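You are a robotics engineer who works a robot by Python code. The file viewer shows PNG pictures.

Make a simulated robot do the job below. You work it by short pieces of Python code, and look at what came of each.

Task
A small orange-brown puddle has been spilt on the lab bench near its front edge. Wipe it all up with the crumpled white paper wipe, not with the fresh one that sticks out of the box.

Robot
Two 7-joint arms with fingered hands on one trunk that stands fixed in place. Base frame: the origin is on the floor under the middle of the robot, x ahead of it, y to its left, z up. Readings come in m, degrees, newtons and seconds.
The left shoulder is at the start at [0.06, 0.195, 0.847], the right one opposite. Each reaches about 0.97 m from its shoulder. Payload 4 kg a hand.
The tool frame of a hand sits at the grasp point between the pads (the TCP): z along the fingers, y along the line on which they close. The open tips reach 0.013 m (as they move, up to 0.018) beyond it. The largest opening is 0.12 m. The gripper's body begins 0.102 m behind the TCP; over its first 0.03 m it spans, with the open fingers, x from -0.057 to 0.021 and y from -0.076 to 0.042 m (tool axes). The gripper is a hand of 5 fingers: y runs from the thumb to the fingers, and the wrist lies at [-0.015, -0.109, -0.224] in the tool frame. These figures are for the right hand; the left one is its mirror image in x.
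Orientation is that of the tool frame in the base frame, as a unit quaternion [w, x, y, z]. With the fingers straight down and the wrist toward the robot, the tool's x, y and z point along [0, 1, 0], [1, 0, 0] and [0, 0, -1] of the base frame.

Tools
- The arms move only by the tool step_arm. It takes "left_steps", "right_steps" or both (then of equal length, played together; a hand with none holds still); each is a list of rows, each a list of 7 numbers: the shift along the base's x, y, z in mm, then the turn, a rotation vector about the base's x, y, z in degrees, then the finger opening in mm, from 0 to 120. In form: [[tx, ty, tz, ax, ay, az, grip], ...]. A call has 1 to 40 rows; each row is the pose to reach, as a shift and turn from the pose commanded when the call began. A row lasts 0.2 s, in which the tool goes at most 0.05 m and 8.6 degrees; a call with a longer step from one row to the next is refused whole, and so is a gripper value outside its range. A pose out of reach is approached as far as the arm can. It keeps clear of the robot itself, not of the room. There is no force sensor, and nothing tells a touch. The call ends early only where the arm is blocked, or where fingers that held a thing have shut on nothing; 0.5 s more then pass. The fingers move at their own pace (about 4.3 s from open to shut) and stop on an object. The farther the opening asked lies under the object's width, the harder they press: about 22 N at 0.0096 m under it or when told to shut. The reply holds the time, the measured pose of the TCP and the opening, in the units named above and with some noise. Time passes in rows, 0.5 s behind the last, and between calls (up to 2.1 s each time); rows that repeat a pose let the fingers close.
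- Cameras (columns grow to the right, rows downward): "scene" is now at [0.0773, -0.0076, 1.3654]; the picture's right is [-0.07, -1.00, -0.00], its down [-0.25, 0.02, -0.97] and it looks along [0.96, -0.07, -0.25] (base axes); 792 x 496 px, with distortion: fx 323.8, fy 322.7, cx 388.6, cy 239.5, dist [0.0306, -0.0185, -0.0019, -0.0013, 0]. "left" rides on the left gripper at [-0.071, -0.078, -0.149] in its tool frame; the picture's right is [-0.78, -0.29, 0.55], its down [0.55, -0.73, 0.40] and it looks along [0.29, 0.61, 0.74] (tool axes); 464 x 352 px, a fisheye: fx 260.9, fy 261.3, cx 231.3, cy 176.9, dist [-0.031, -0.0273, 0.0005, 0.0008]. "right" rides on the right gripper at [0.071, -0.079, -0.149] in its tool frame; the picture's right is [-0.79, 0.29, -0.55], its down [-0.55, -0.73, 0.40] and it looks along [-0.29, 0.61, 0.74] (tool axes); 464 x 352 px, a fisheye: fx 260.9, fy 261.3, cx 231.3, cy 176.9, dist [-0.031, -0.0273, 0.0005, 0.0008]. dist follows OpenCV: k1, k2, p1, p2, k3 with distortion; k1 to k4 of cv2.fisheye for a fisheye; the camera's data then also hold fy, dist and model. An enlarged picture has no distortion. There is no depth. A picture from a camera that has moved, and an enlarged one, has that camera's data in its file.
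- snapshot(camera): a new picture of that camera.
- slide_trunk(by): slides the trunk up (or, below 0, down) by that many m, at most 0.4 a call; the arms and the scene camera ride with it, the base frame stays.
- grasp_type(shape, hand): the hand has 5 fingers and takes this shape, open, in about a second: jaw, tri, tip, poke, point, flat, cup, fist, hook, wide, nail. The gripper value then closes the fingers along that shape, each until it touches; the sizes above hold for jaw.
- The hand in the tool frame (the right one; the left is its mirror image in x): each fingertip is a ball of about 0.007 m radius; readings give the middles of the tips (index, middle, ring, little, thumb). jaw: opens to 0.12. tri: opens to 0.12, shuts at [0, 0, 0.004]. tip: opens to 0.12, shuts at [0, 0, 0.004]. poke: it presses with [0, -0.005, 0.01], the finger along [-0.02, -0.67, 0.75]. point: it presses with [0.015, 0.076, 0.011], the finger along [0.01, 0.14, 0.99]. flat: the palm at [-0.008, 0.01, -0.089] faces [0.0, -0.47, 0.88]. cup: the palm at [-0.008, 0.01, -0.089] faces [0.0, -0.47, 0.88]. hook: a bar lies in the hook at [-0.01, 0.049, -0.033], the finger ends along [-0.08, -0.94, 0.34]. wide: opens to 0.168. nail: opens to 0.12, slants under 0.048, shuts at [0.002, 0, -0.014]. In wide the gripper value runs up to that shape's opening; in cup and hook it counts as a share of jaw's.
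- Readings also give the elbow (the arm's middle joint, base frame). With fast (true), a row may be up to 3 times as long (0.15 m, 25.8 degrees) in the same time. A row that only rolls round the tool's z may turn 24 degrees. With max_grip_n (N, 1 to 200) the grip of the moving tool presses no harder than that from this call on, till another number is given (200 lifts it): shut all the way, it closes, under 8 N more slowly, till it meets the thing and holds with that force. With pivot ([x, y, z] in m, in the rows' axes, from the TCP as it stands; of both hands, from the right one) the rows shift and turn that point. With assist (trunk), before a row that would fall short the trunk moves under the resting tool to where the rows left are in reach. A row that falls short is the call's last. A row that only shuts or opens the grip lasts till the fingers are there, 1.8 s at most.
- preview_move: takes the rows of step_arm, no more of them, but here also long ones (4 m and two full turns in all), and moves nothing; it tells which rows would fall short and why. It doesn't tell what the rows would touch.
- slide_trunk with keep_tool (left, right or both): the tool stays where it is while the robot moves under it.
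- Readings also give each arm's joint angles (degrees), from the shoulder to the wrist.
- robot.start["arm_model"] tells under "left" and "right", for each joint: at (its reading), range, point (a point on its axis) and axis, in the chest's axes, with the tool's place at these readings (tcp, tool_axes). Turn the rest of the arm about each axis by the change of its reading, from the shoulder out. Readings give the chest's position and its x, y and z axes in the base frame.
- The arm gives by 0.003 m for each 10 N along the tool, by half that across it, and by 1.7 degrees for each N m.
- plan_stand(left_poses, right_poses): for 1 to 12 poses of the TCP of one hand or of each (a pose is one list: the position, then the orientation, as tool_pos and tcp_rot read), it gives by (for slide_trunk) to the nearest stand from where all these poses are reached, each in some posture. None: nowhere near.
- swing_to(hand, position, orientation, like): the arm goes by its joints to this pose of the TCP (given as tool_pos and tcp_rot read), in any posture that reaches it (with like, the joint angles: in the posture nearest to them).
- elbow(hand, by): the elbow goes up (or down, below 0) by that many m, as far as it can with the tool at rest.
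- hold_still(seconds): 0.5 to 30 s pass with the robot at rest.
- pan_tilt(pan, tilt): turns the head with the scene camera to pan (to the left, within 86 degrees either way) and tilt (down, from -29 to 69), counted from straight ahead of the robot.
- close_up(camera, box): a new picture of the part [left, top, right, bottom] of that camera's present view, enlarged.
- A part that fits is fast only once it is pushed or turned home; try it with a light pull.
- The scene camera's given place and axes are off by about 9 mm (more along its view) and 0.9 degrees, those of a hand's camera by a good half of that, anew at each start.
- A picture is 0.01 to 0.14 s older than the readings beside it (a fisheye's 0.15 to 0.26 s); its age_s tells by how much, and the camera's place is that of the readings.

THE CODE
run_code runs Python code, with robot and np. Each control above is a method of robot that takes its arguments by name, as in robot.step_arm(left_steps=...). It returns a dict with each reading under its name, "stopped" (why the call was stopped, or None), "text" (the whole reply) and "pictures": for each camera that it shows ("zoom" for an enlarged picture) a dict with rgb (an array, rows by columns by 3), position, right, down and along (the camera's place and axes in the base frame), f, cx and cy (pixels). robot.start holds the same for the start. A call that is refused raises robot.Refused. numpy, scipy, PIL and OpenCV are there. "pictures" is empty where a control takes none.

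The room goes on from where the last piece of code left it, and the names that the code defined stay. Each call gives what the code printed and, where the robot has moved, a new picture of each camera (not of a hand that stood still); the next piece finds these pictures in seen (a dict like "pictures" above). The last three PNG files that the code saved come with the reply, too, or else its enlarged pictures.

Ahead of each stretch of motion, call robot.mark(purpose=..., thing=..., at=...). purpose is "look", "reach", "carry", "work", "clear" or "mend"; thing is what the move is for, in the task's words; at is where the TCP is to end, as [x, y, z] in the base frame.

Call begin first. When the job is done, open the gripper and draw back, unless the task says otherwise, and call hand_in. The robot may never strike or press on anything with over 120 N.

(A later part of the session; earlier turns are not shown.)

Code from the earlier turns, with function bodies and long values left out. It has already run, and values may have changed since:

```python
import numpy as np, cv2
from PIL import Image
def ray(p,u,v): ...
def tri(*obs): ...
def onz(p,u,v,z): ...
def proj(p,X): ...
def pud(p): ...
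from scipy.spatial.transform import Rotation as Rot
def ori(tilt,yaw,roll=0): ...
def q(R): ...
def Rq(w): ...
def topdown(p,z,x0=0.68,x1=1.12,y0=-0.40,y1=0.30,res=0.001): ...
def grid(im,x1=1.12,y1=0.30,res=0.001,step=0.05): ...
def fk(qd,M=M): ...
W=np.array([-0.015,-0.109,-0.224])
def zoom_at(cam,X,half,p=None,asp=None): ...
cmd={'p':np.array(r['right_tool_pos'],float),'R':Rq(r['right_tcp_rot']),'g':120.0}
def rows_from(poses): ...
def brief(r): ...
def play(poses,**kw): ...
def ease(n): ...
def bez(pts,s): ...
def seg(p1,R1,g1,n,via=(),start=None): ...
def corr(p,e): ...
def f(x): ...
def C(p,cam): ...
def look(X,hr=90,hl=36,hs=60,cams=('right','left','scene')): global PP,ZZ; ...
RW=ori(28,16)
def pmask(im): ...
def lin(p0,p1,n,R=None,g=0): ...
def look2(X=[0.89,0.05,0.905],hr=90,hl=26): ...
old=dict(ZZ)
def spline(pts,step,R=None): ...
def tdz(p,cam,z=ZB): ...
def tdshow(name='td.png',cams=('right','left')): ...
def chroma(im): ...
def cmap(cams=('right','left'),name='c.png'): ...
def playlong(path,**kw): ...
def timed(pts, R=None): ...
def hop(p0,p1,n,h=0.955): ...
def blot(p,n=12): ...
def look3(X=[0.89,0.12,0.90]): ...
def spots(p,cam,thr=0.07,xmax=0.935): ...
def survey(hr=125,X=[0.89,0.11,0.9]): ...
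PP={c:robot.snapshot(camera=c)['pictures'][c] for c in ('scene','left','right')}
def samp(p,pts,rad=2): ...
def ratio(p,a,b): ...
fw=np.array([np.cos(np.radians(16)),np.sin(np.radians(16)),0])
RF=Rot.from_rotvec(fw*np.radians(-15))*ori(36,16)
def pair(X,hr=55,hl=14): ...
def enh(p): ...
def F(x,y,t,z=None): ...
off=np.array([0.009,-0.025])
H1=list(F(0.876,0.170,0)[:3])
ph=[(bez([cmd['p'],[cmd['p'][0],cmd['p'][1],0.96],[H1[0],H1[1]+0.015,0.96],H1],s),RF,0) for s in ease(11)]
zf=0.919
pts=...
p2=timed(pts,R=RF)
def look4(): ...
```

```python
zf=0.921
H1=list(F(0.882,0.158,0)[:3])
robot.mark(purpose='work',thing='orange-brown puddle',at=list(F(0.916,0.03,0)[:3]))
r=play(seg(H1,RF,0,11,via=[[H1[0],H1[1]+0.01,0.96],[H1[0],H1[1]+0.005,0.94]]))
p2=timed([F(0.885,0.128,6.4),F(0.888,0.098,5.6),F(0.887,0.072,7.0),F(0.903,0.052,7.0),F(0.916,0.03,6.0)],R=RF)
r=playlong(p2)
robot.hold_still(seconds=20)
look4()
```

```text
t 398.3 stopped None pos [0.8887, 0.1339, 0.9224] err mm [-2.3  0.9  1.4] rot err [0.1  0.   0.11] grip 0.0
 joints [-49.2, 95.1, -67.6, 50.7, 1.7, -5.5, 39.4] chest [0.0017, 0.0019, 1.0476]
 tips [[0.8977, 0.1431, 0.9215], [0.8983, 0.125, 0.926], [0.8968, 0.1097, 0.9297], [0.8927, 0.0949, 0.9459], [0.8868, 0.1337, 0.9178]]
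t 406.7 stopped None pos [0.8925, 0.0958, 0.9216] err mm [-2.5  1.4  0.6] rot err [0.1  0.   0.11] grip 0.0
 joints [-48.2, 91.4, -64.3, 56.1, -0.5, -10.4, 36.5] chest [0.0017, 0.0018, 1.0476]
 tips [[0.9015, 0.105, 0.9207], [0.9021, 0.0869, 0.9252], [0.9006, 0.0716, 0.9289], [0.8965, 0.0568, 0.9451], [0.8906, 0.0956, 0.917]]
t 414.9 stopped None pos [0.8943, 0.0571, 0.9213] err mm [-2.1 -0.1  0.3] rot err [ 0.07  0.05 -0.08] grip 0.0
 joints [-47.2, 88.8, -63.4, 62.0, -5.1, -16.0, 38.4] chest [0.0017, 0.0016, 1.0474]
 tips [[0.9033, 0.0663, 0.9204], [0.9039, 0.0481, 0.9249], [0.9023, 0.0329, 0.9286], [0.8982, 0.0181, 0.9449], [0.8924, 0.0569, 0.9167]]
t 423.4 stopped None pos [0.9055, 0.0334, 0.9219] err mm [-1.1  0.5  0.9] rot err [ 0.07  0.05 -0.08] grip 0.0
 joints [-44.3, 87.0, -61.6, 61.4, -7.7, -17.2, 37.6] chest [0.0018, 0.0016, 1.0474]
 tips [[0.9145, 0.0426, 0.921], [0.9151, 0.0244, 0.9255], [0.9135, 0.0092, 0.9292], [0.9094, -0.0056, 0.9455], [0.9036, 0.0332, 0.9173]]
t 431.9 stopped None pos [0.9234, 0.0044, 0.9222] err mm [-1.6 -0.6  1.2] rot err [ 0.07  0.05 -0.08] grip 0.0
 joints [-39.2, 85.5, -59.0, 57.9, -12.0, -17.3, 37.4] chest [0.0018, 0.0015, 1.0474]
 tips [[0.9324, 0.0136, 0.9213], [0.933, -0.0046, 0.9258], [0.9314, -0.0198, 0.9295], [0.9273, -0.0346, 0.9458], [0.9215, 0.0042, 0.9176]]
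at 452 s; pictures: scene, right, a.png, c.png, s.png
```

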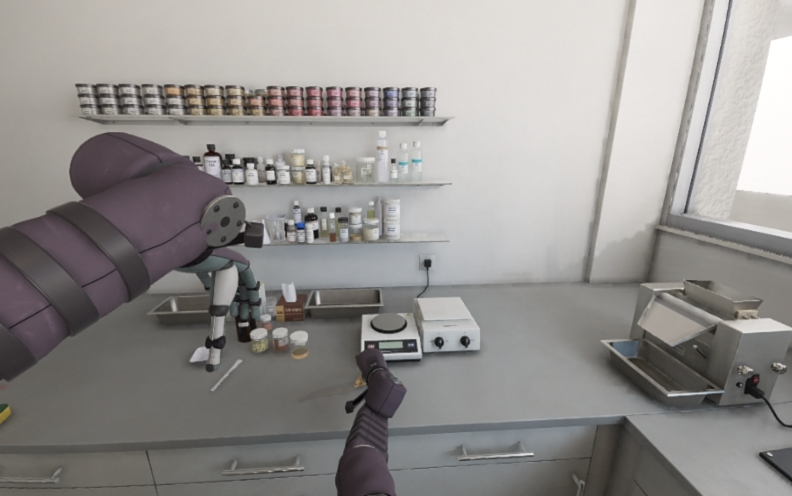

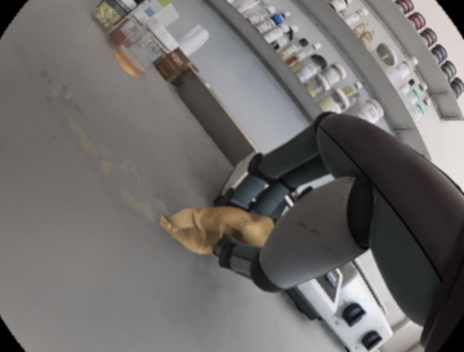

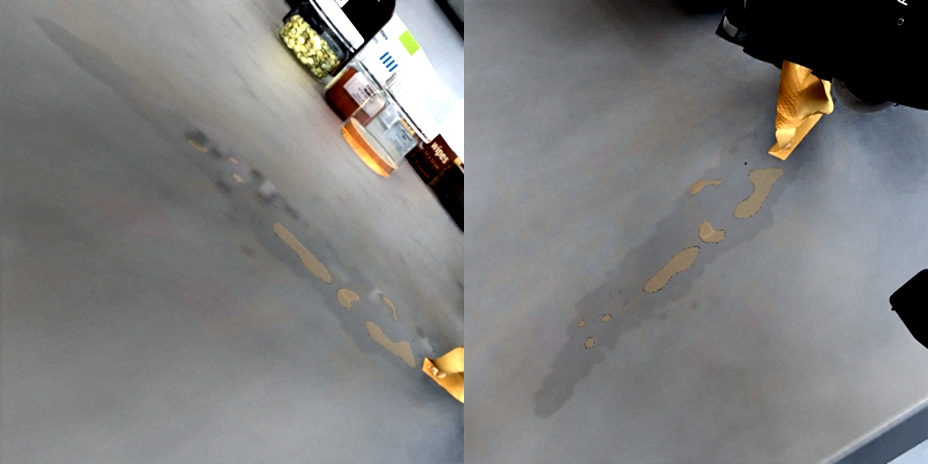

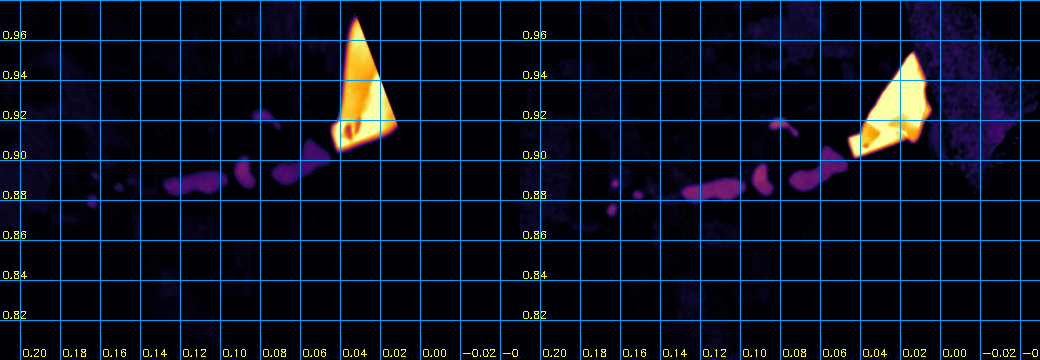

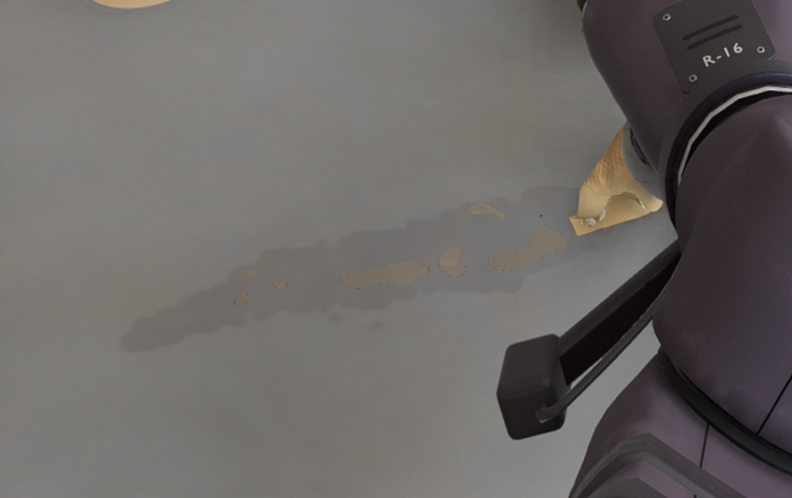

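```python
off=np.array([0.0135,-0.024]);zf=0.9245
H1=list(F(0.884,0.127,0)[:3])
robot.mark(purpose='work',thing='orange-brown puddle',at=list(F(0.914,0.031,0)[:3]))
ph=[(bez([cmd['p'],[cmd['p'][0],cmd['p'][1],0.96],[H1[0],H1[1]+0.012,0.96],H1],s),RF,0) for s in ease(12)]
r=play(ph)
p2=timed([F(0.886,0.106,7.0),F(0.892,0.088,5.6),F(0.915,0.079,4.6),F(0.891,0.068,5.0),F(0.901,0.053,6.0),F(0.914,0.031,6.0)],R=RF)
r=playlong(p2)
robot.hold_still(seconds=15)
p3=timed([F(0.914,0.031,4.0,0.933),F(0.905,0.022,1.0,0.952),F(0.885,0.0,1.0,0.962)],R=RF)
r=play(p3)
look4()
```

```text
t 454.8 stopped None pos [0.8949, 0.1035, 0.9254] err mm [-2.6  0.5  0.9] rot err [0.1  0.   0.11] grip 0.0
 joints [-47.8, 92.2, -65.1, 54.0, -2.2, -9.0, 39.2] chest [0.0017, 0.0018, 1.0474]
 tips [[0.9039, 0.1127, 0.9245], [0.9045, 0.0946, 0.929], [0.903, 0.0793, 0.9327], [0.8989, 0.0645, 0.9489], [0.893, 0.1033, 0.9208]]
t 462.3 stopped None pos [0.8984, 0.0803, 0.9256] err mm [-1.1 -1.7  1.1] rot err [ 0.07  0.05 -0.08] grip 0.0
 joints [-46.9, 90.2, -63.5, 56.7, -3.6, -11.6, 37.8] chest [0.0017, 0.0017, 1.0474]
 tips [[0.9074, 0.0895, 0.9247], [0.908, 0.0713, 0.9292], [0.9064, 0.0561, 0.9329], [0.9023, 0.0413, 0.9492], [0.8965, 0.0801, 0.921]]
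t 469.5 stopped None pos [0.9093, 0.0623, 0.925] err mm [-2.5  1.3  0.5] rot err [0.1  0.   0.11] grip 0.0
 joints [-44.3, 89.7, -63.3, 56.0, -7.7, -13.1, 40.6] chest [0.0018, 0.0016, 1.0481]
 tips [[0.9183, 0.0715, 0.9241], [0.9189, 0.0534, 0.9286], [0.9174, 0.0381, 0.9323], [0.9133, 0.0233, 0.9485], [0.9074, 0.0621, 0.9204]]
t 476.8 stopped None pos [0.9056, 0.0474, 0.9245] err mm [-2.4  0.6  0. ] rot err [0.1  0.   0.11] grip 0.0
 joints [-44.6, 88.1, -62.5, 59.3, -7.8, -15.3, 39.0] chest [0.0017, 0.0016, 1.0481]
 tips [[0.9146, 0.0566, 0.9236], [0.9152, 0.0385, 0.9281], [0.9137, 0.0232, 0.9318], [0.9096, 0.0084, 0.948], [0.9037, 0.0472, 0.9199]]
t 484.0 stopped None pos [0.9121, 0.03, 0.9252] err mm [-2.   0.4  0.7] rot err [ 0.07  0.05 -0.08] grip 0.0
 joints [-42.7, 86.8, -61.2, 59.4, -9.5, -16.4, 38.4] chest [0.0018, 0.0016, 1.0481]
 tips [[0.9211, 0.0392, 0.9243], [0.9217, 0.021, 0.9288], [0.9201, 0.0058, 0.9325], [0.916, -0.009, 0.9488], [0.9102, 0.0298, 0.9206]]
t 490.4 stopped None pos [0.9261, 0.0071, 0.924] err mm [-1.4  0.1 -0.5] rot err [0.1  0.   0.11] grip 0.0
 joints [-39.0, 85.7, -59.1, 56.9, -12.7, -16.7, 38.2] chest [0.0018, 0.0015, 1.0481]
 tips [[0.9351, 0.0163, 0.9231], [0.9357, -0.0018, 0.9276], [0.9342, -0.0171, 0.9313], [0.9301, -0.0319, 0.9475], [0.9242, 0.0069, 0.9194]]
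t 511.8 stopped None pos [0.896, -0.0235, 0.9611] err mm [-2.5  0.5 -0.9] rot err [0.1  0.   0.11] grip 0.0
 joints [-43.8, 77.6, -59.3, 71.1, -16.7, -22.8, 38.0] chest [0.0017, 0.0014, 1.0479]
 tips [[0.905, -0.0143, 0.9602], [0.9056, -0.0324, 0.9647], [0.9041, -0.0477, 0.9684], [0.9, -0.0625, 0.9846], [0.8941, -0.0237, 0.9565]]
at 512 s; pictures: scene, right, a.png, c.png, s.png
```

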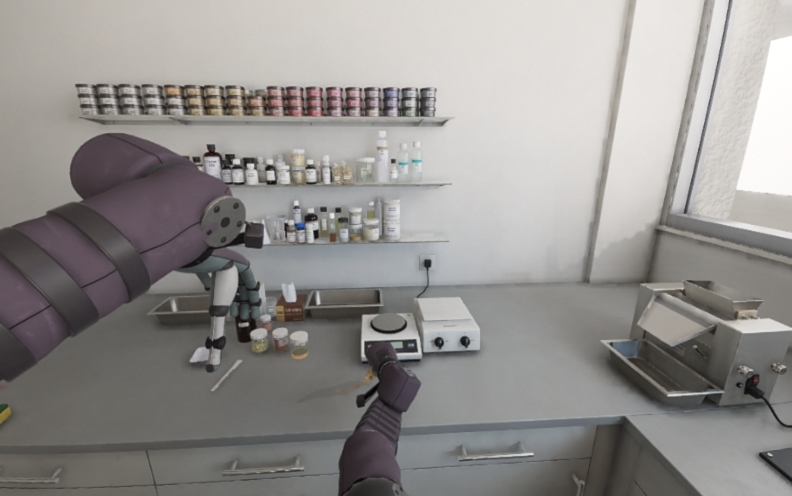

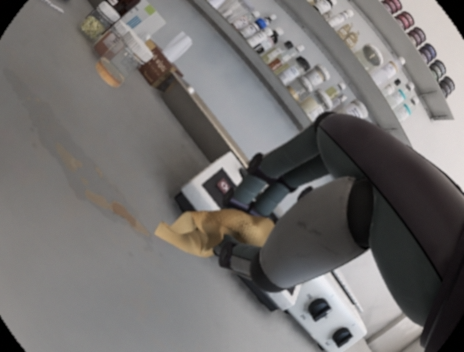

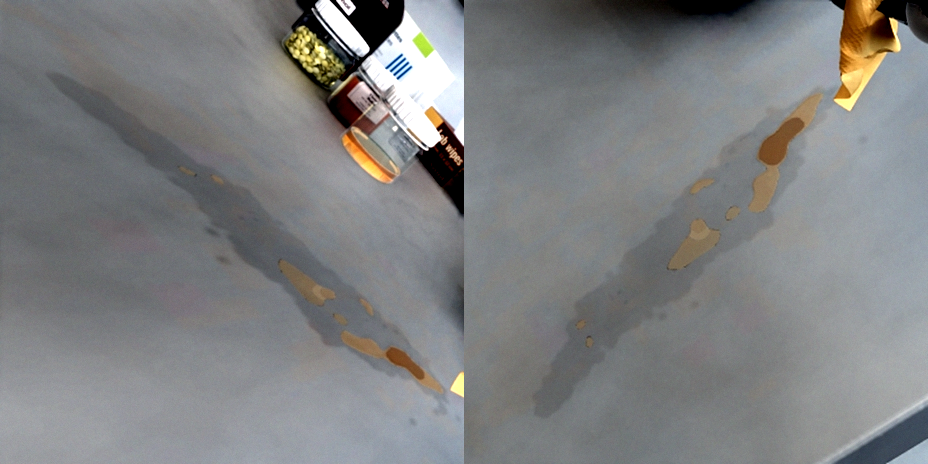

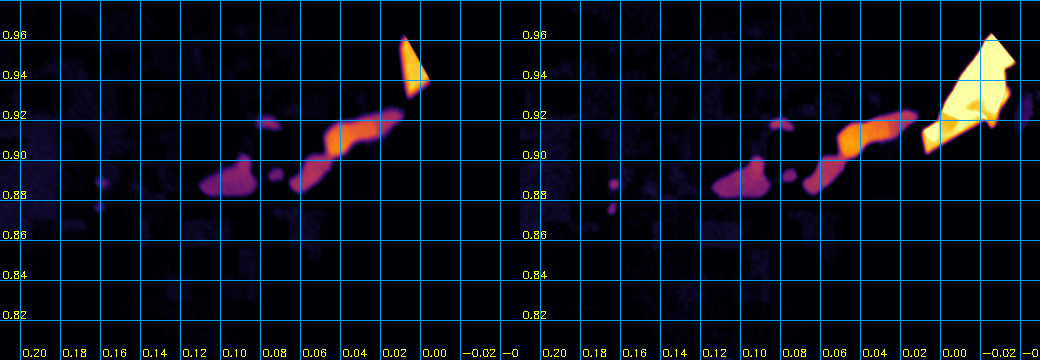

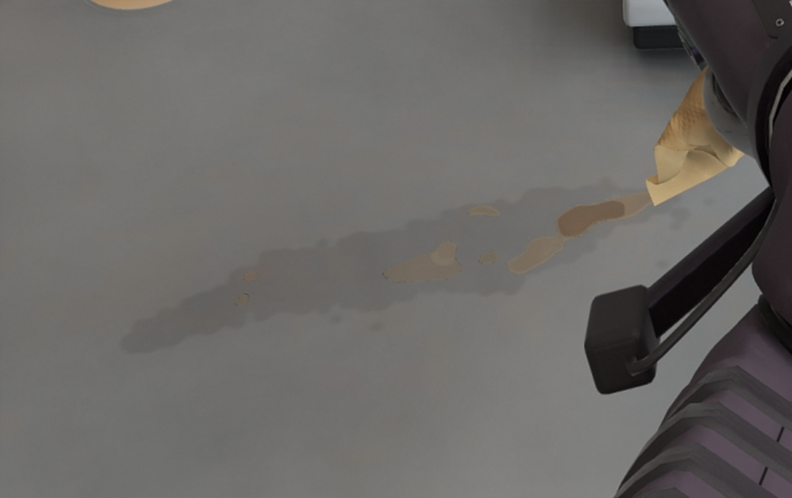

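```python
X=[0.885,-0.012,0.962]
ya=zoom_at('right',X,75,PP['right']);yb=zoom_at('left',X,16,PP['left']);yc=zoom_at('scene',X,22,PP['scene'])
Image.fromarray(np.hstack([ya['rgb'],yb['rgb']])).save('a.png');Image.fromarray(yc['rgb']).save('b.png')
Image.fromarray(np.hstack([old['right']['rgb'],old['left']['rgb']])).save('c.png')
```

```text
at 512 s; pictures: a.png, b.png, c.png
```

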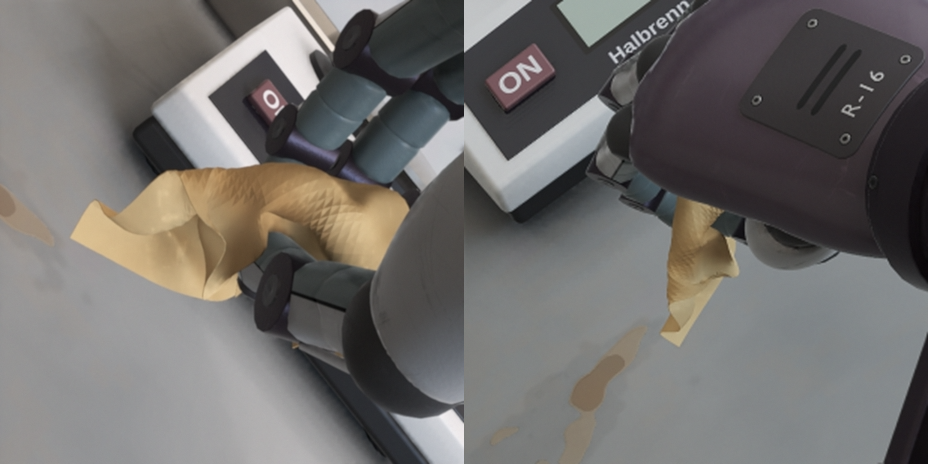

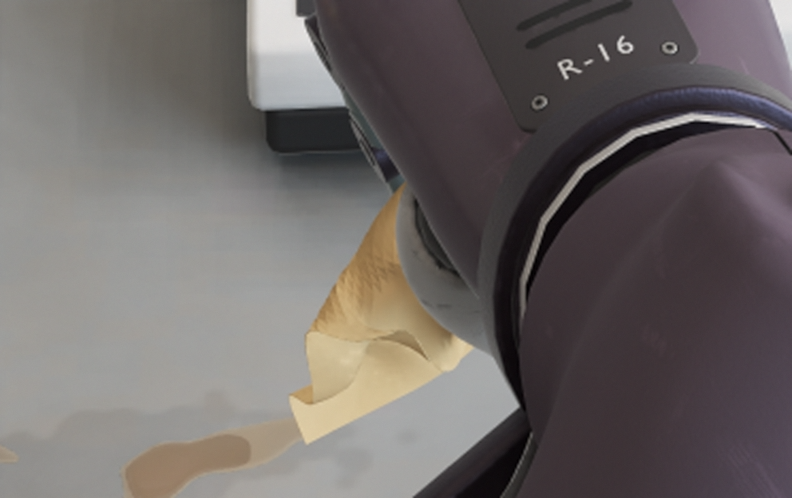

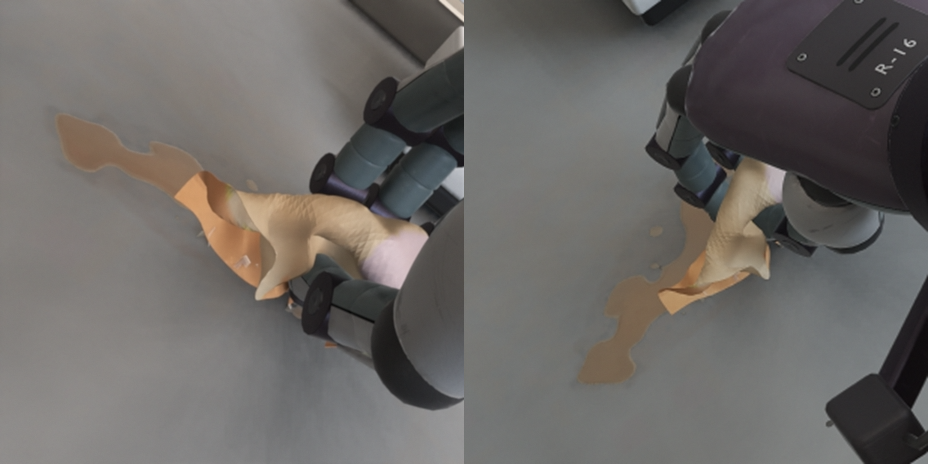

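```python
K1=[0.922,0.016,0.9215]
robot.mark(purpose='work',thing='orange-brown puddle',at=K1)
p1=seg(K1,RF,0,8,via=[[K1[0],K1[1],0.955]])
r=play(p1+[(K1,RF,6)])
a0,b0=pair([0.905,0.045,0.905],hr=80,hl=22)
r=robot.hold_still(seconds=15);brief(r)
a1,b1=pair([0.905,0.045,0.905],hr=80,hl=22)
Image.fromarray(np.hstack([a0['rgb'],a1['rgb']])).save('a.png');Image.fromarray(np.hstack([b0['rgb'],b1['rgb']])).save('b.png')
```

```text
t 514.2 stopped None pos [0.92, 0.0151, 0.9216] err mm [-2.  -0.9  0.1] rot err [ 0.07 -0.02  0.2 ] grip 0.007
 joints [-40.4, 86.5, -60.2, 58.0, -11.0, -16.9, 38.2] chest [0.0018, 0.0015, 1.0479]
 tips [[0.9292, 0.0242, 0.9221], [0.9327, 0.008, 0.9264], [0.9347, -0.0062, 0.9336], [0.9322, -0.02, 0.9524], [0.9132, 0.0102, 0.913]]
t 529.2 stopped None pos [0.92, 0.015, 0.9216] err mm [-2.  -1.   0.1] rot err [0.1  0.   0.11] grip 0.007
 joints [-40.4, 86.5, -60.2, 58.0, -11.0, -16.9, 38.2] chest [0.0018, 0.0015, 1.0479]
 tips [[0.9292, 0.024, 0.9221], [0.9327, 0.0079, 0.9264], [0.9346, -0.0063, 0.9336], [0.9322, -0.0201, 0.9524], [0.9132, 0.0101, 0.913]]
at 529 s; pictures: scene, right, a.png, b.png
```

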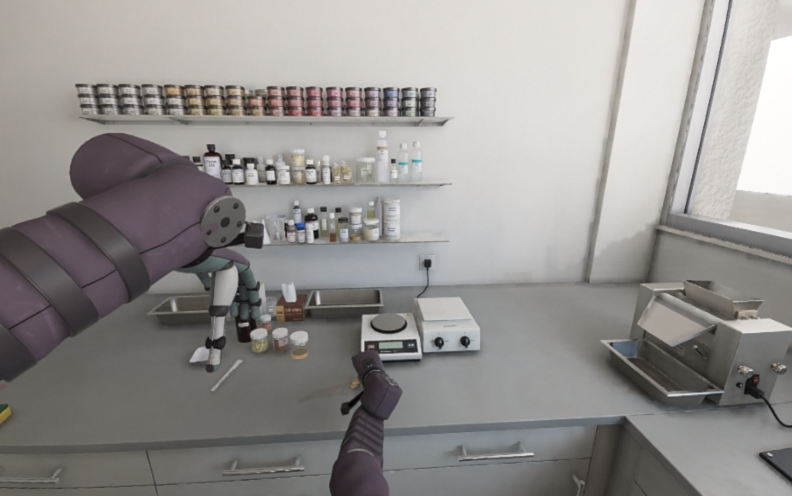

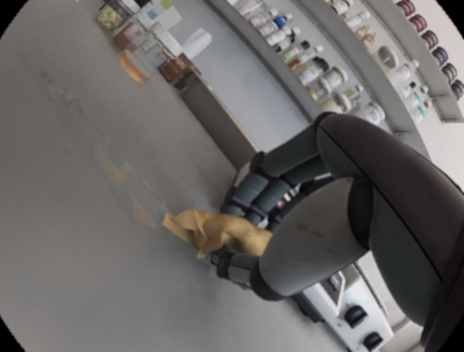

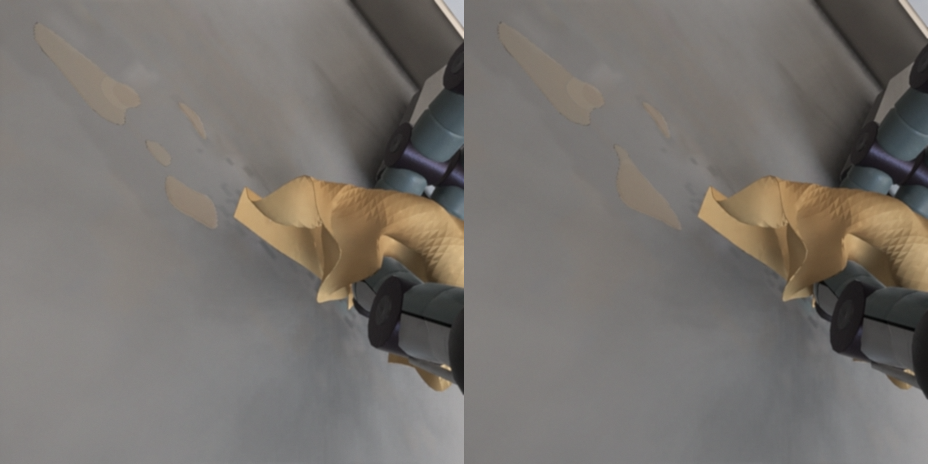

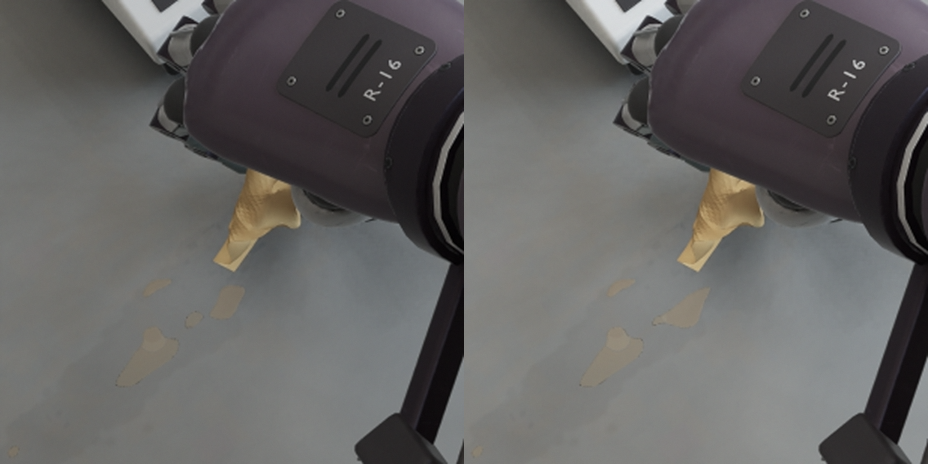

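```python
def withg(path,g): return [(p,R,g) for p,R,_ in path]
p2=withg(timed([(0.905,0.040,0.9215,6.0),(0.899,0.082,0.9215,8.0)],R=RF),6)
robot.mark(purpose='work',thing='orange-brown puddle',at=[float(v) for v in p2[-1][0]])
r=playlong(p2)
a1,b1=pair([0.90,0.06,0.905],hr=90,hl=28)
Image.fromarray(np.hstack([a1['rgb'],b1['rgb']])).save('a.png');Image.fromarray(np.hstack([enh(a1),enh(b1)])).save('b.png')
```

```text
t 536.6 stopped None pos [0.9008, 0.0437, 0.9211] err mm [-3.  -0.9 -0.4] rot err [ 0.07 -0.02  0.2 ] grip 0.007
 joints [-45.2, 87.7, -62.0, 61.0, -6.4, -16.4, 37.2] chest [0.0017, 0.0016, 1.0479]
 tips [[0.91, 0.0528, 0.9216], [0.9135, 0.0366, 0.9259], [0.9155, 0.0224, 0.9331], [0.913, 0.0086, 0.9519], [0.894, 0.0388, 0.9125]]
t 543.8 stopped None pos [0.8979, 0.0822, 0.9216] err mm [-1.1  0.2  0.1] rot err [0.1  0.   0.11] grip 0.007
 joints [-47.0, 90.6, -63.7, 56.8, -2.9, -11.8, 37.6] chest [0.0017, 0.0017, 1.0479]
 tips [[0.9071, 0.0912, 0.9221], [0.9106, 0.0751, 0.9264], [0.9125, 0.0609, 0.9336], [0.9101, 0.0471, 0.9524], [0.8911, 0.0773, 0.913]]
at 544 s; pictures: scene, right, a.png, b.png
```

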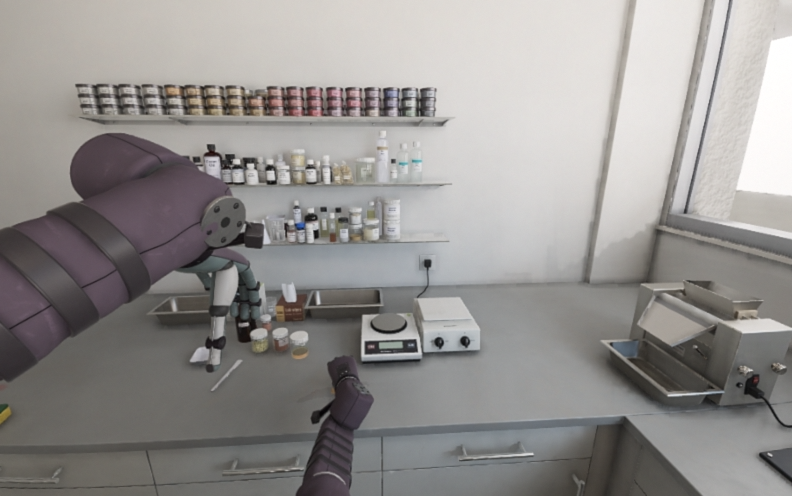

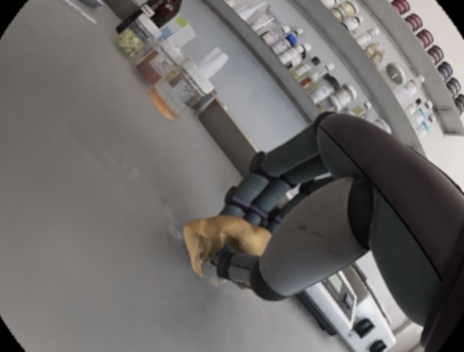

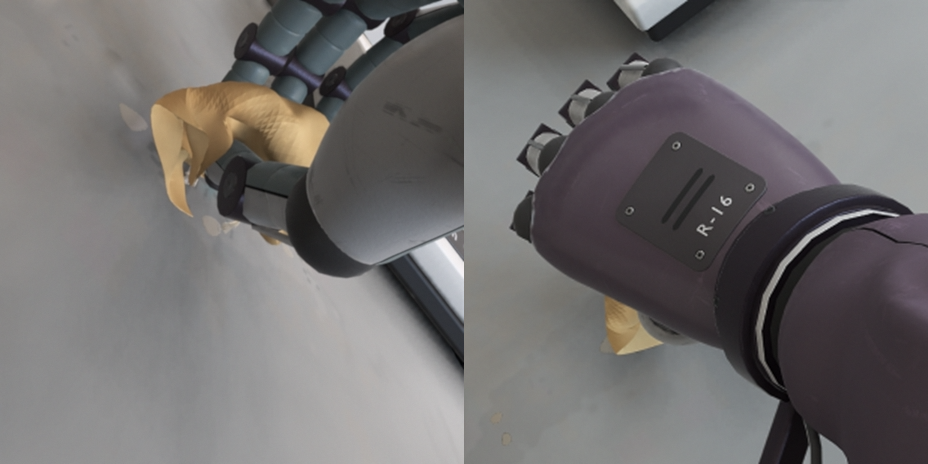

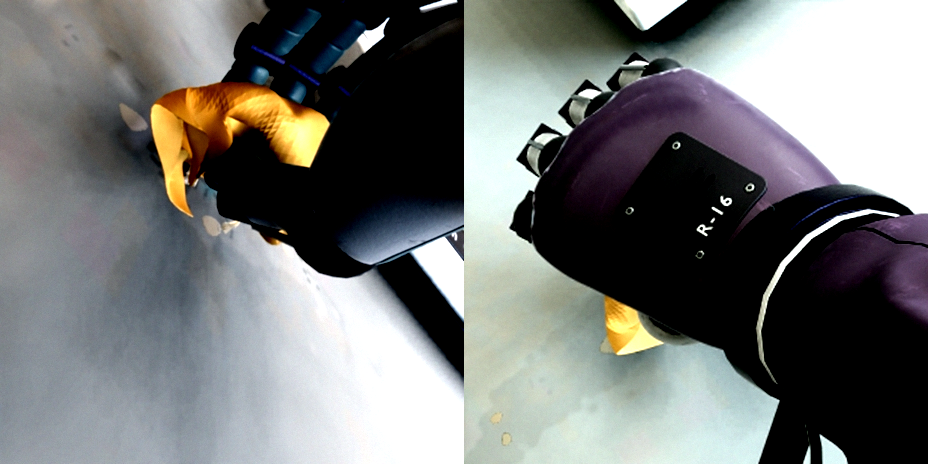

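```python
p2=withg(timed([(0.899,0.105,0.9215,3.6),(0.897,0.143,0.9215,4.4)],R=RF),6)
robot.mark(purpose='work',thing='orange-brown puddle',at=[float(v) for v in p2[-1][0]])
r=playlong(p2)
a1,b1=pair([0.895,0.10,0.905],hr=100,hl=34)
Image.fromarray(np.hstack([a1['rgb'],b1['rgb']])).save('a.png')
zs_=zoom_at('scene',[0.90,0.06,0.90],35);Image.fromarray(zs_['rgb']).save('s.png')
```

```text
t 552.1 stopped None pos [0.8962, 0.1446, 0.9199] err mm [-0.8  1.6 -1.6] rot err [0.1  0.   0.11] grip 0.007
 joints [-47.0, 96.6, -68.6, 44.9, 1.0, -2.3, 41.1] chest [0.0017, 0.0019, 1.0479]
 tips [[0.9054, 0.1536, 0.9204], [0.9089, 0.1375, 0.9247], [0.9108, 0.1233, 0.9319], [0.9084, 0.1095, 0.9507], [0.8894, 0.1397, 0.9113]]
at 552 s; pictures: scene, right, a.png, s.png
```

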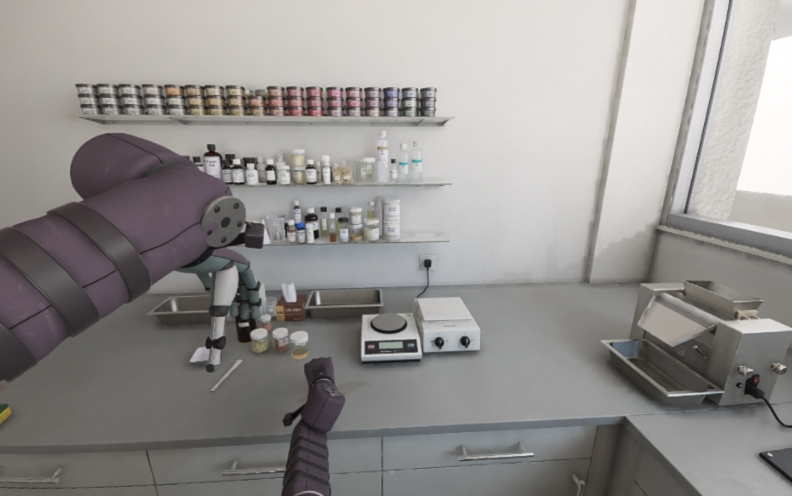

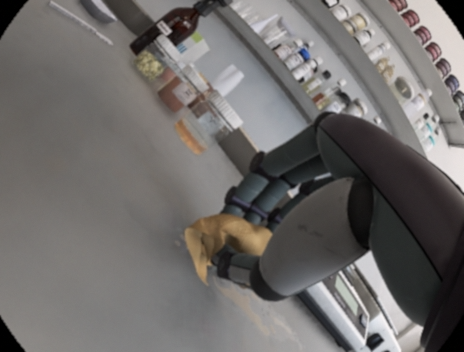

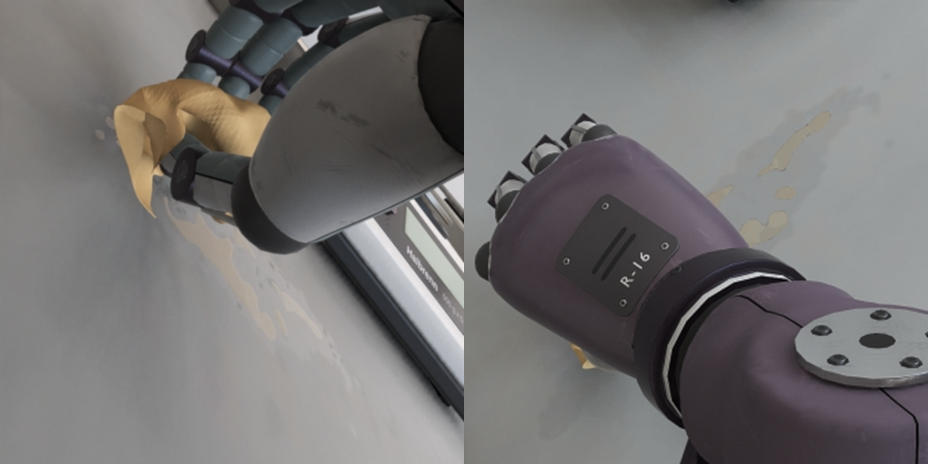

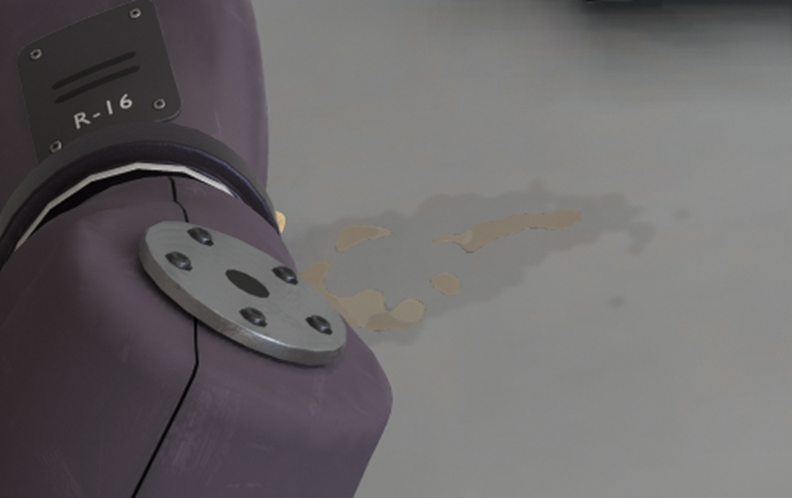

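```python
import time;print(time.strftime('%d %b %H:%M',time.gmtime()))
p2=withg(timed([(0.892,0.11,0.9215,4.0),(0.892,0.055,0.9215,6.0),(0.906,0.030,0.9215,3.4),(0.922,0.010,0.9215,2.6)],R=RF),6)
robot.mark(purpose='work',thing='orange-brown puddle',at=[float(v) for v in p2[-1][0]])
r=playlong(p2)
look4()
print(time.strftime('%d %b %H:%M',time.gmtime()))
```

```text
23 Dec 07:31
t 560.5 stopped None pos [0.8888, 0.0727, 0.9216] err mm [-3.2  0.1  0.1] rot err [ 0.07 -0.02  0.2 ] grip 0.007
 joints [-48.6, 89.5, -64.0, 61.5, -3.6, -14.6, 38.2] chest [0.002, 0.0011, 1.048]
 tips [[0.898, 0.0818, 0.9221], [0.9015, 0.0656, 0.9264], [0.9035, 0.0514, 0.9336], [0.901, 0.0376, 0.9524], [0.882, 0.0678, 0.913]]
t 568.8 stopped None pos [0.9221, 0.0092, 0.923] err mm [ 0.1 -0.8  1.5] rot err [0.1  0.   0.11] grip 0.007
 joints [-40.2, 86.2, -60.5, 58.6, -12.2, -17.6, 39.3] chest [0.0023, 0.0007, 1.0482]
 tips [[0.9313, 0.0182, 0.9235], [0.9348, 0.0021, 0.9278], [0.9367, -0.0121, 0.935], [0.9343, -0.0259, 0.9538], [0.9153, 0.0043, 0.9144]]
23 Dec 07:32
at 569 s; pictures: scene, right, a.png, c.png, s.png
```

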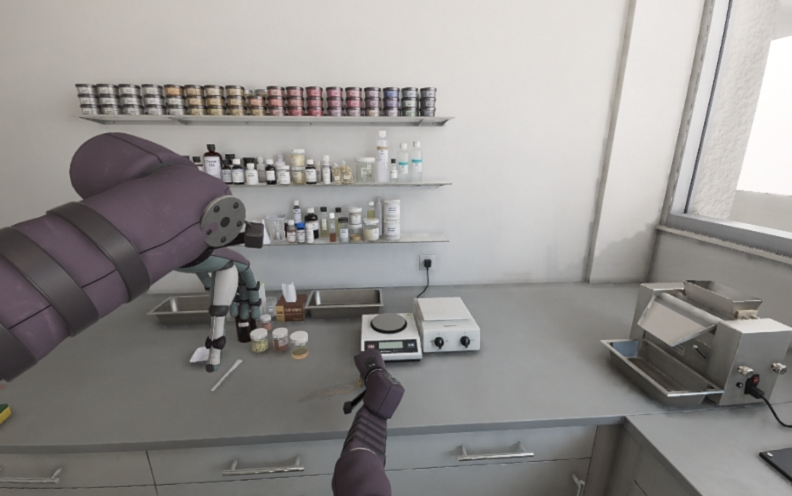

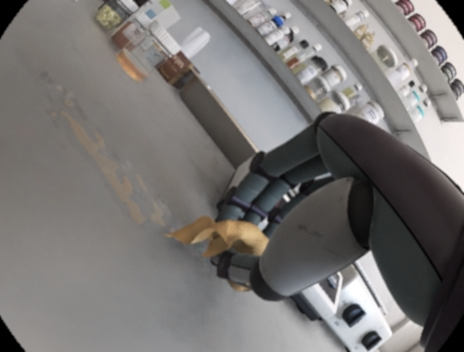

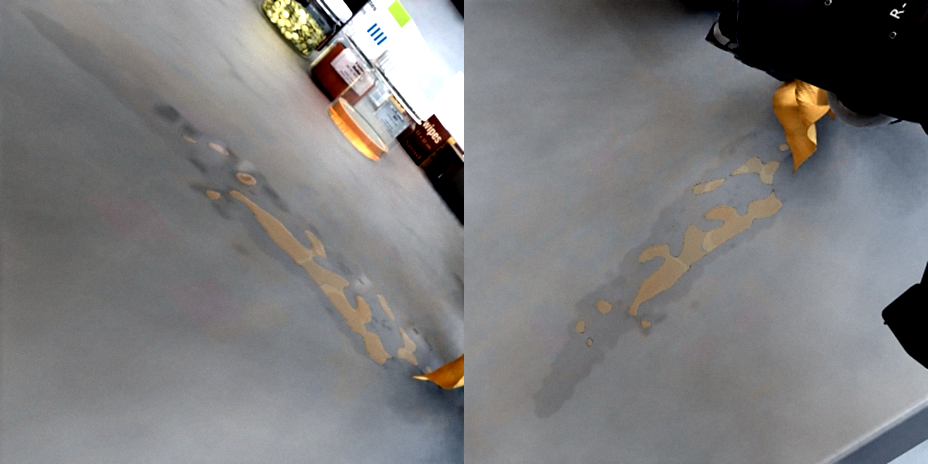

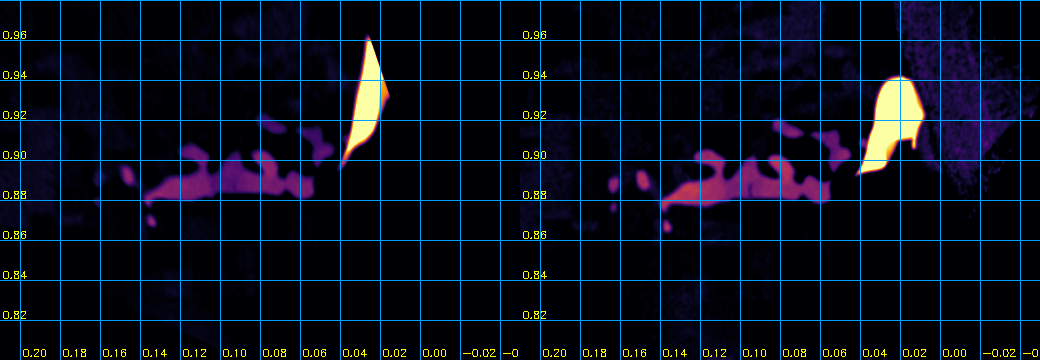

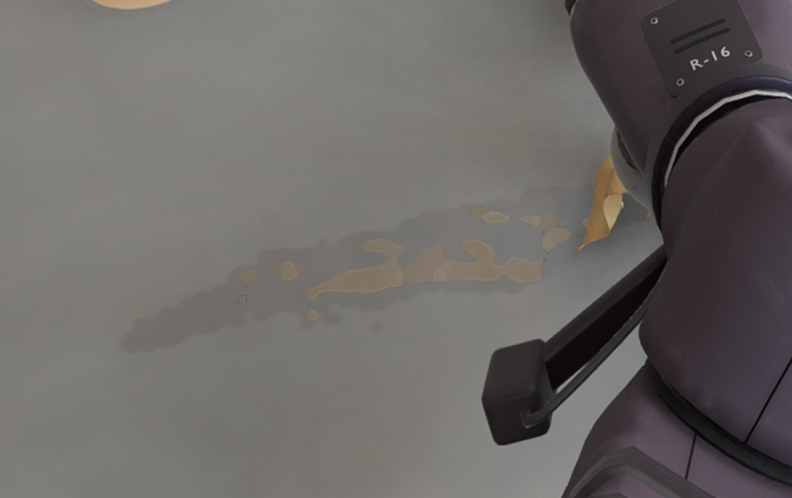

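```python
X=[0.912,0.012,0.912]
ya=zoom_at('right',X,70,PP['right']);yb=zoom_at('left',X,16,PP['left']);yc=zoom_at('scene',X,22,PP['scene'])
Image.fromarray(np.hstack([ya['rgb'],yb['rgb']])).save('a.png');Image.fromarray(yc['rgb']).save('b.png')
```

```text
at 569 s; pictures: a.png, b.png
```

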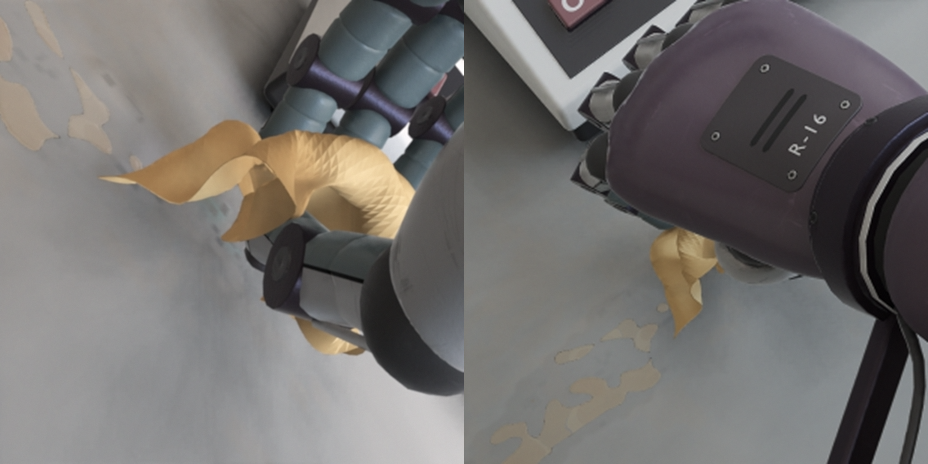

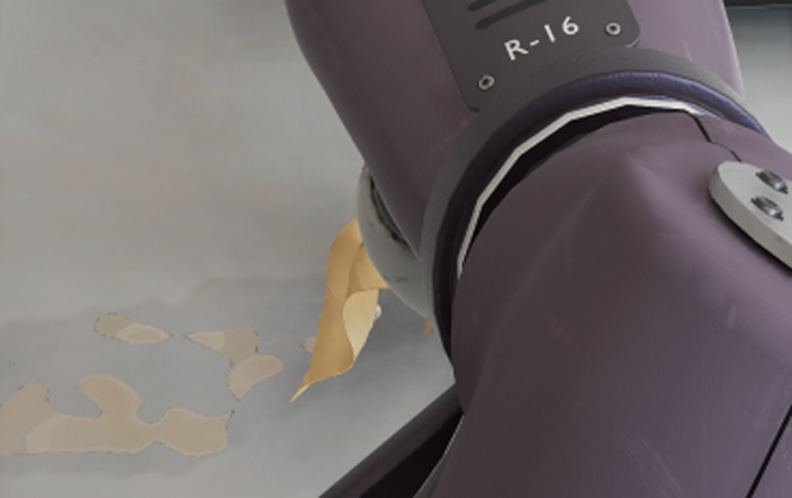

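```python
p2=withg(timed([(0.912,0.045,0.9215,1.8),(0.901,0.098,0.9215,2.6)],R=RF),6)
def thumb_tool(g):
    g=g/1000;return np.array([0,-(0.0075+g/2),np.interp(g,[0,0.02,0.05,0.08,0.104,0.12],[0.004,0.008,0.011,0.009,0.004,0.003])])
th0=p2[-1][0]+RF.apply(thumb_tool(6));print(th0)
p3=[];n=14;rv=(RW*RF.inv()).as_rotvec()
for i in range(1,n+1):
    s=i/n;g=6+(76-6)*s;R=Rot.from_rotvec(rv*s)*RF
    th=th0-fw*0.042*s+[0,0,0.002*s]
    p3.append((th-R.apply(thumb_tool(g)),R,g))
p4=seg(p3[-1][0]+[0.0,0,0.04],RW,76,5,start=p3[-1])
print(p3[-1][0],robot.preview_move(right_steps=rows_from(p2[::4]+p3+p4))['text'])
robot.mark(purpose='work',thing='crumpled white paper wipe',at=[float(v) for v in p2[-1][0]])
r=play(p2)
robot.mark(purpose='clear',thing='crumpled white paper wipe',at=[float(v) for v in p4[-1][0]])
r=play(p3+p4)
look([0.89,0.095,0.915],hr=85,hl=28,hs=45)
```

```text
[0.89651289 0.0939189  0.91147501]
[0.89057582 0.09221648 0.94301795] every row is in reach
right fingertips at the last pose, as now bent (base frame): [[0.898, 0.101, 0.984], [0.903, 0.085, 0.984], [0.905, 0.069, 0.988], [0.905, 0.052, 1.003], [0.881, 0.09, 0.976]]
t 573.6 stopped None pos [0.8995, 0.099, 0.9218] err mm [-1.5  1.   0.3] rot err [0.1  0.   0.11] grip 0.007
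 joints [-46.8, 92.5, -65.2, 53.3, -2.7, -9.3, 39.7] chest [0.0021, 0.001, 1.0482]
 tips [[0.9087, 0.108, 0.9223], [0.9122, 0.0919, 0.9266], [0.9141, 0.0777, 0.9338], [0.9117, 0.0639, 0.9526], [0.8927, 0.0941, 0.9132]]
t 577.8 stopped None pos [0.8885, 0.0932, 0.9843] err mm [-2.1  1.   1.3] rot err [-0.04  0.22  0.17] grip 0.0757
 joints [-36.6, 70.2, -30.2, 53.5, -23.6, 3.8, 35.2] chest [0.0022, 0.0007, 1.0482]
 tips [[0.9271, 0.1111, 1.001], [0.9329, 0.0938, 1.0004], [0.9351, 0.0782, 1.0055], [0.9355, 0.0616, 1.0194], [0.8505, 0.0824, 0.9599]]
at 578 s; pictures: scene, right, 390_zoom.png, 391_zoom.png, 392_zoom.png
```

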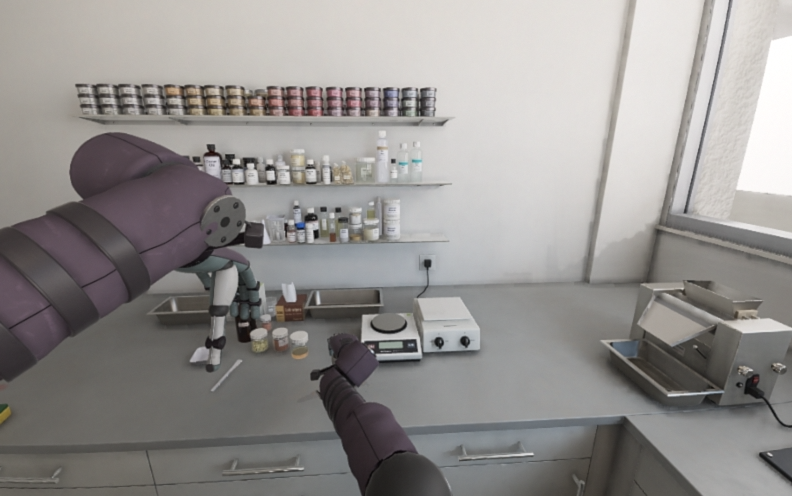

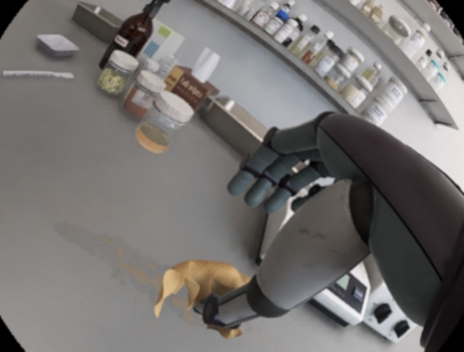

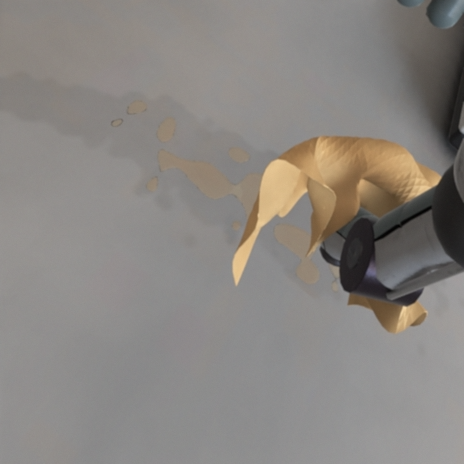

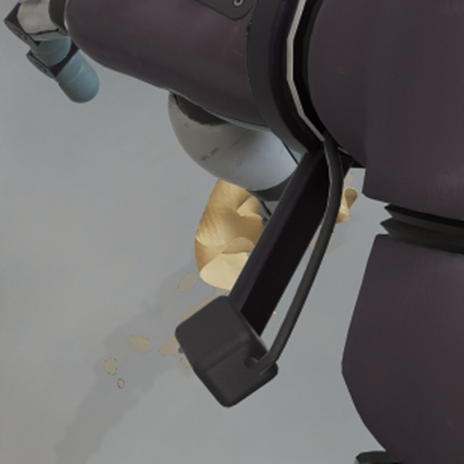

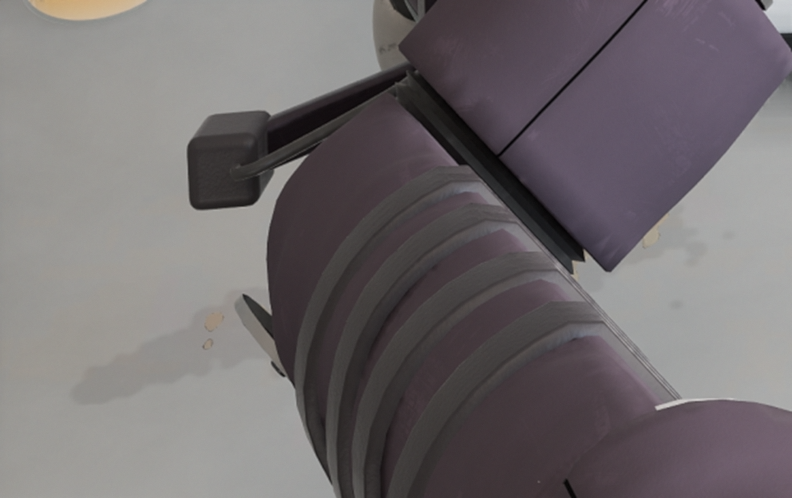

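```python
X=[0.853,0.085,0.958]
ya=zoom_at('right',X,60,PP['right']);yb=zoom_at('left',X,16,PP['left'])
Image.fromarray(np.hstack([ya['rgb'],yb['rgb']])).save('a.png')
yc=zoom_at('right',X,25,PP['right']);Image.fromarray(yc['rgb']).save('b.png')
print(proj(C(ya,'r'),np.array([[0.8505,0.0824,0.9599]])),proj(C(yb,'l'),np.array([[0.8505,0.0824,0.9599]])))
```

```text
[[271.27320997 216.53393095]] [[251.30055308 232.61650371]]
at 578 s; pictures: a.png, b.png
```

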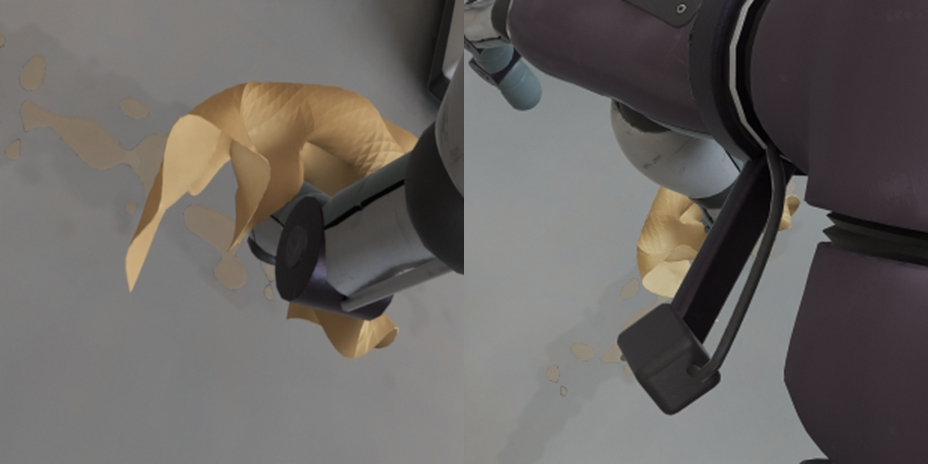

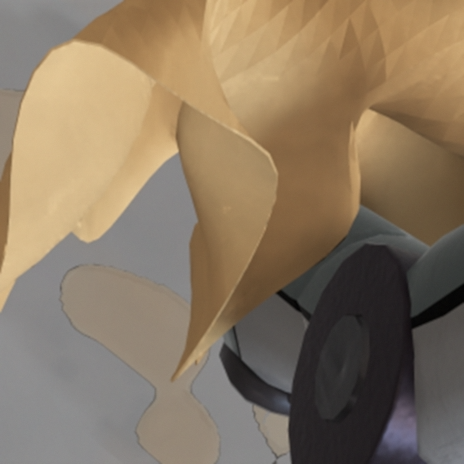

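```python
def thumb_path(th0,th1,g0,g1,Ra,Rb,n):
    rv=(Rb*Ra.inv()).as_rotvec();out=[]
    for i,s in enumerate(ease(n),1):
        g=g0+(g1-g0)*i/n;R=Rot.from_rotvec(rv*s)*Ra
        out.append((np.array(th0)+(np.array(th1)-np.array(th0))*s-R.apply(thumb_tool(g)),R,g))
    return out
th0=cmd['p']+cmd['R'].apply(thumb_tool(76));R24=ori(24,16)
p1=thumb_path(th0,[0.852,0.086,0.924],76,82,RW,RW,5)+thumb_path([0.852,0.086,0.924],[0.843,0.085,0.916],82,120,RW,R24,9)
print(p1[-1][0],np.linalg.norm(p1[-1][0]+R24.apply(W)-[0.061,-0.1935,1.047]),robot.preview_move(right_steps=rows_from(p1))['text'][:30])
robot.mark(purpose='mend',thing='crumpled white paper wipe',at=[float(v) for v in p1[-1][0]])
r=play(p1)
look([0.86,0.09,0.912],hr=85,hl=28,hs=45,cams=('right','left'))
```

```text
[0.90110261 0.10166065 0.94619536] 0.7017451932466774 every row is in reach
right fi
t 581.2 stopped None pos [0.899, 0.1014, 0.9465] err mm [-2.1 -0.3  0.3] rot err [-0.07 -0.23  0.09] grip 0.1156
 joints [-30.6, 75.1, -20.4, 43.9, -32.2, 10.9, 36.5] chest [0.0019, 0.0013, 1.0467]
 tips [[0.958, 0.1248, 0.969], [0.963, 0.1094, 0.9699], [0.9664, 0.0918, 0.9736], [0.9616, 0.0747, 0.9881], [0.8411, 0.0857, 0.9169]]
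at 581 s; pictures: scene, right, 402_zoom.png, 403_zoom.png
```

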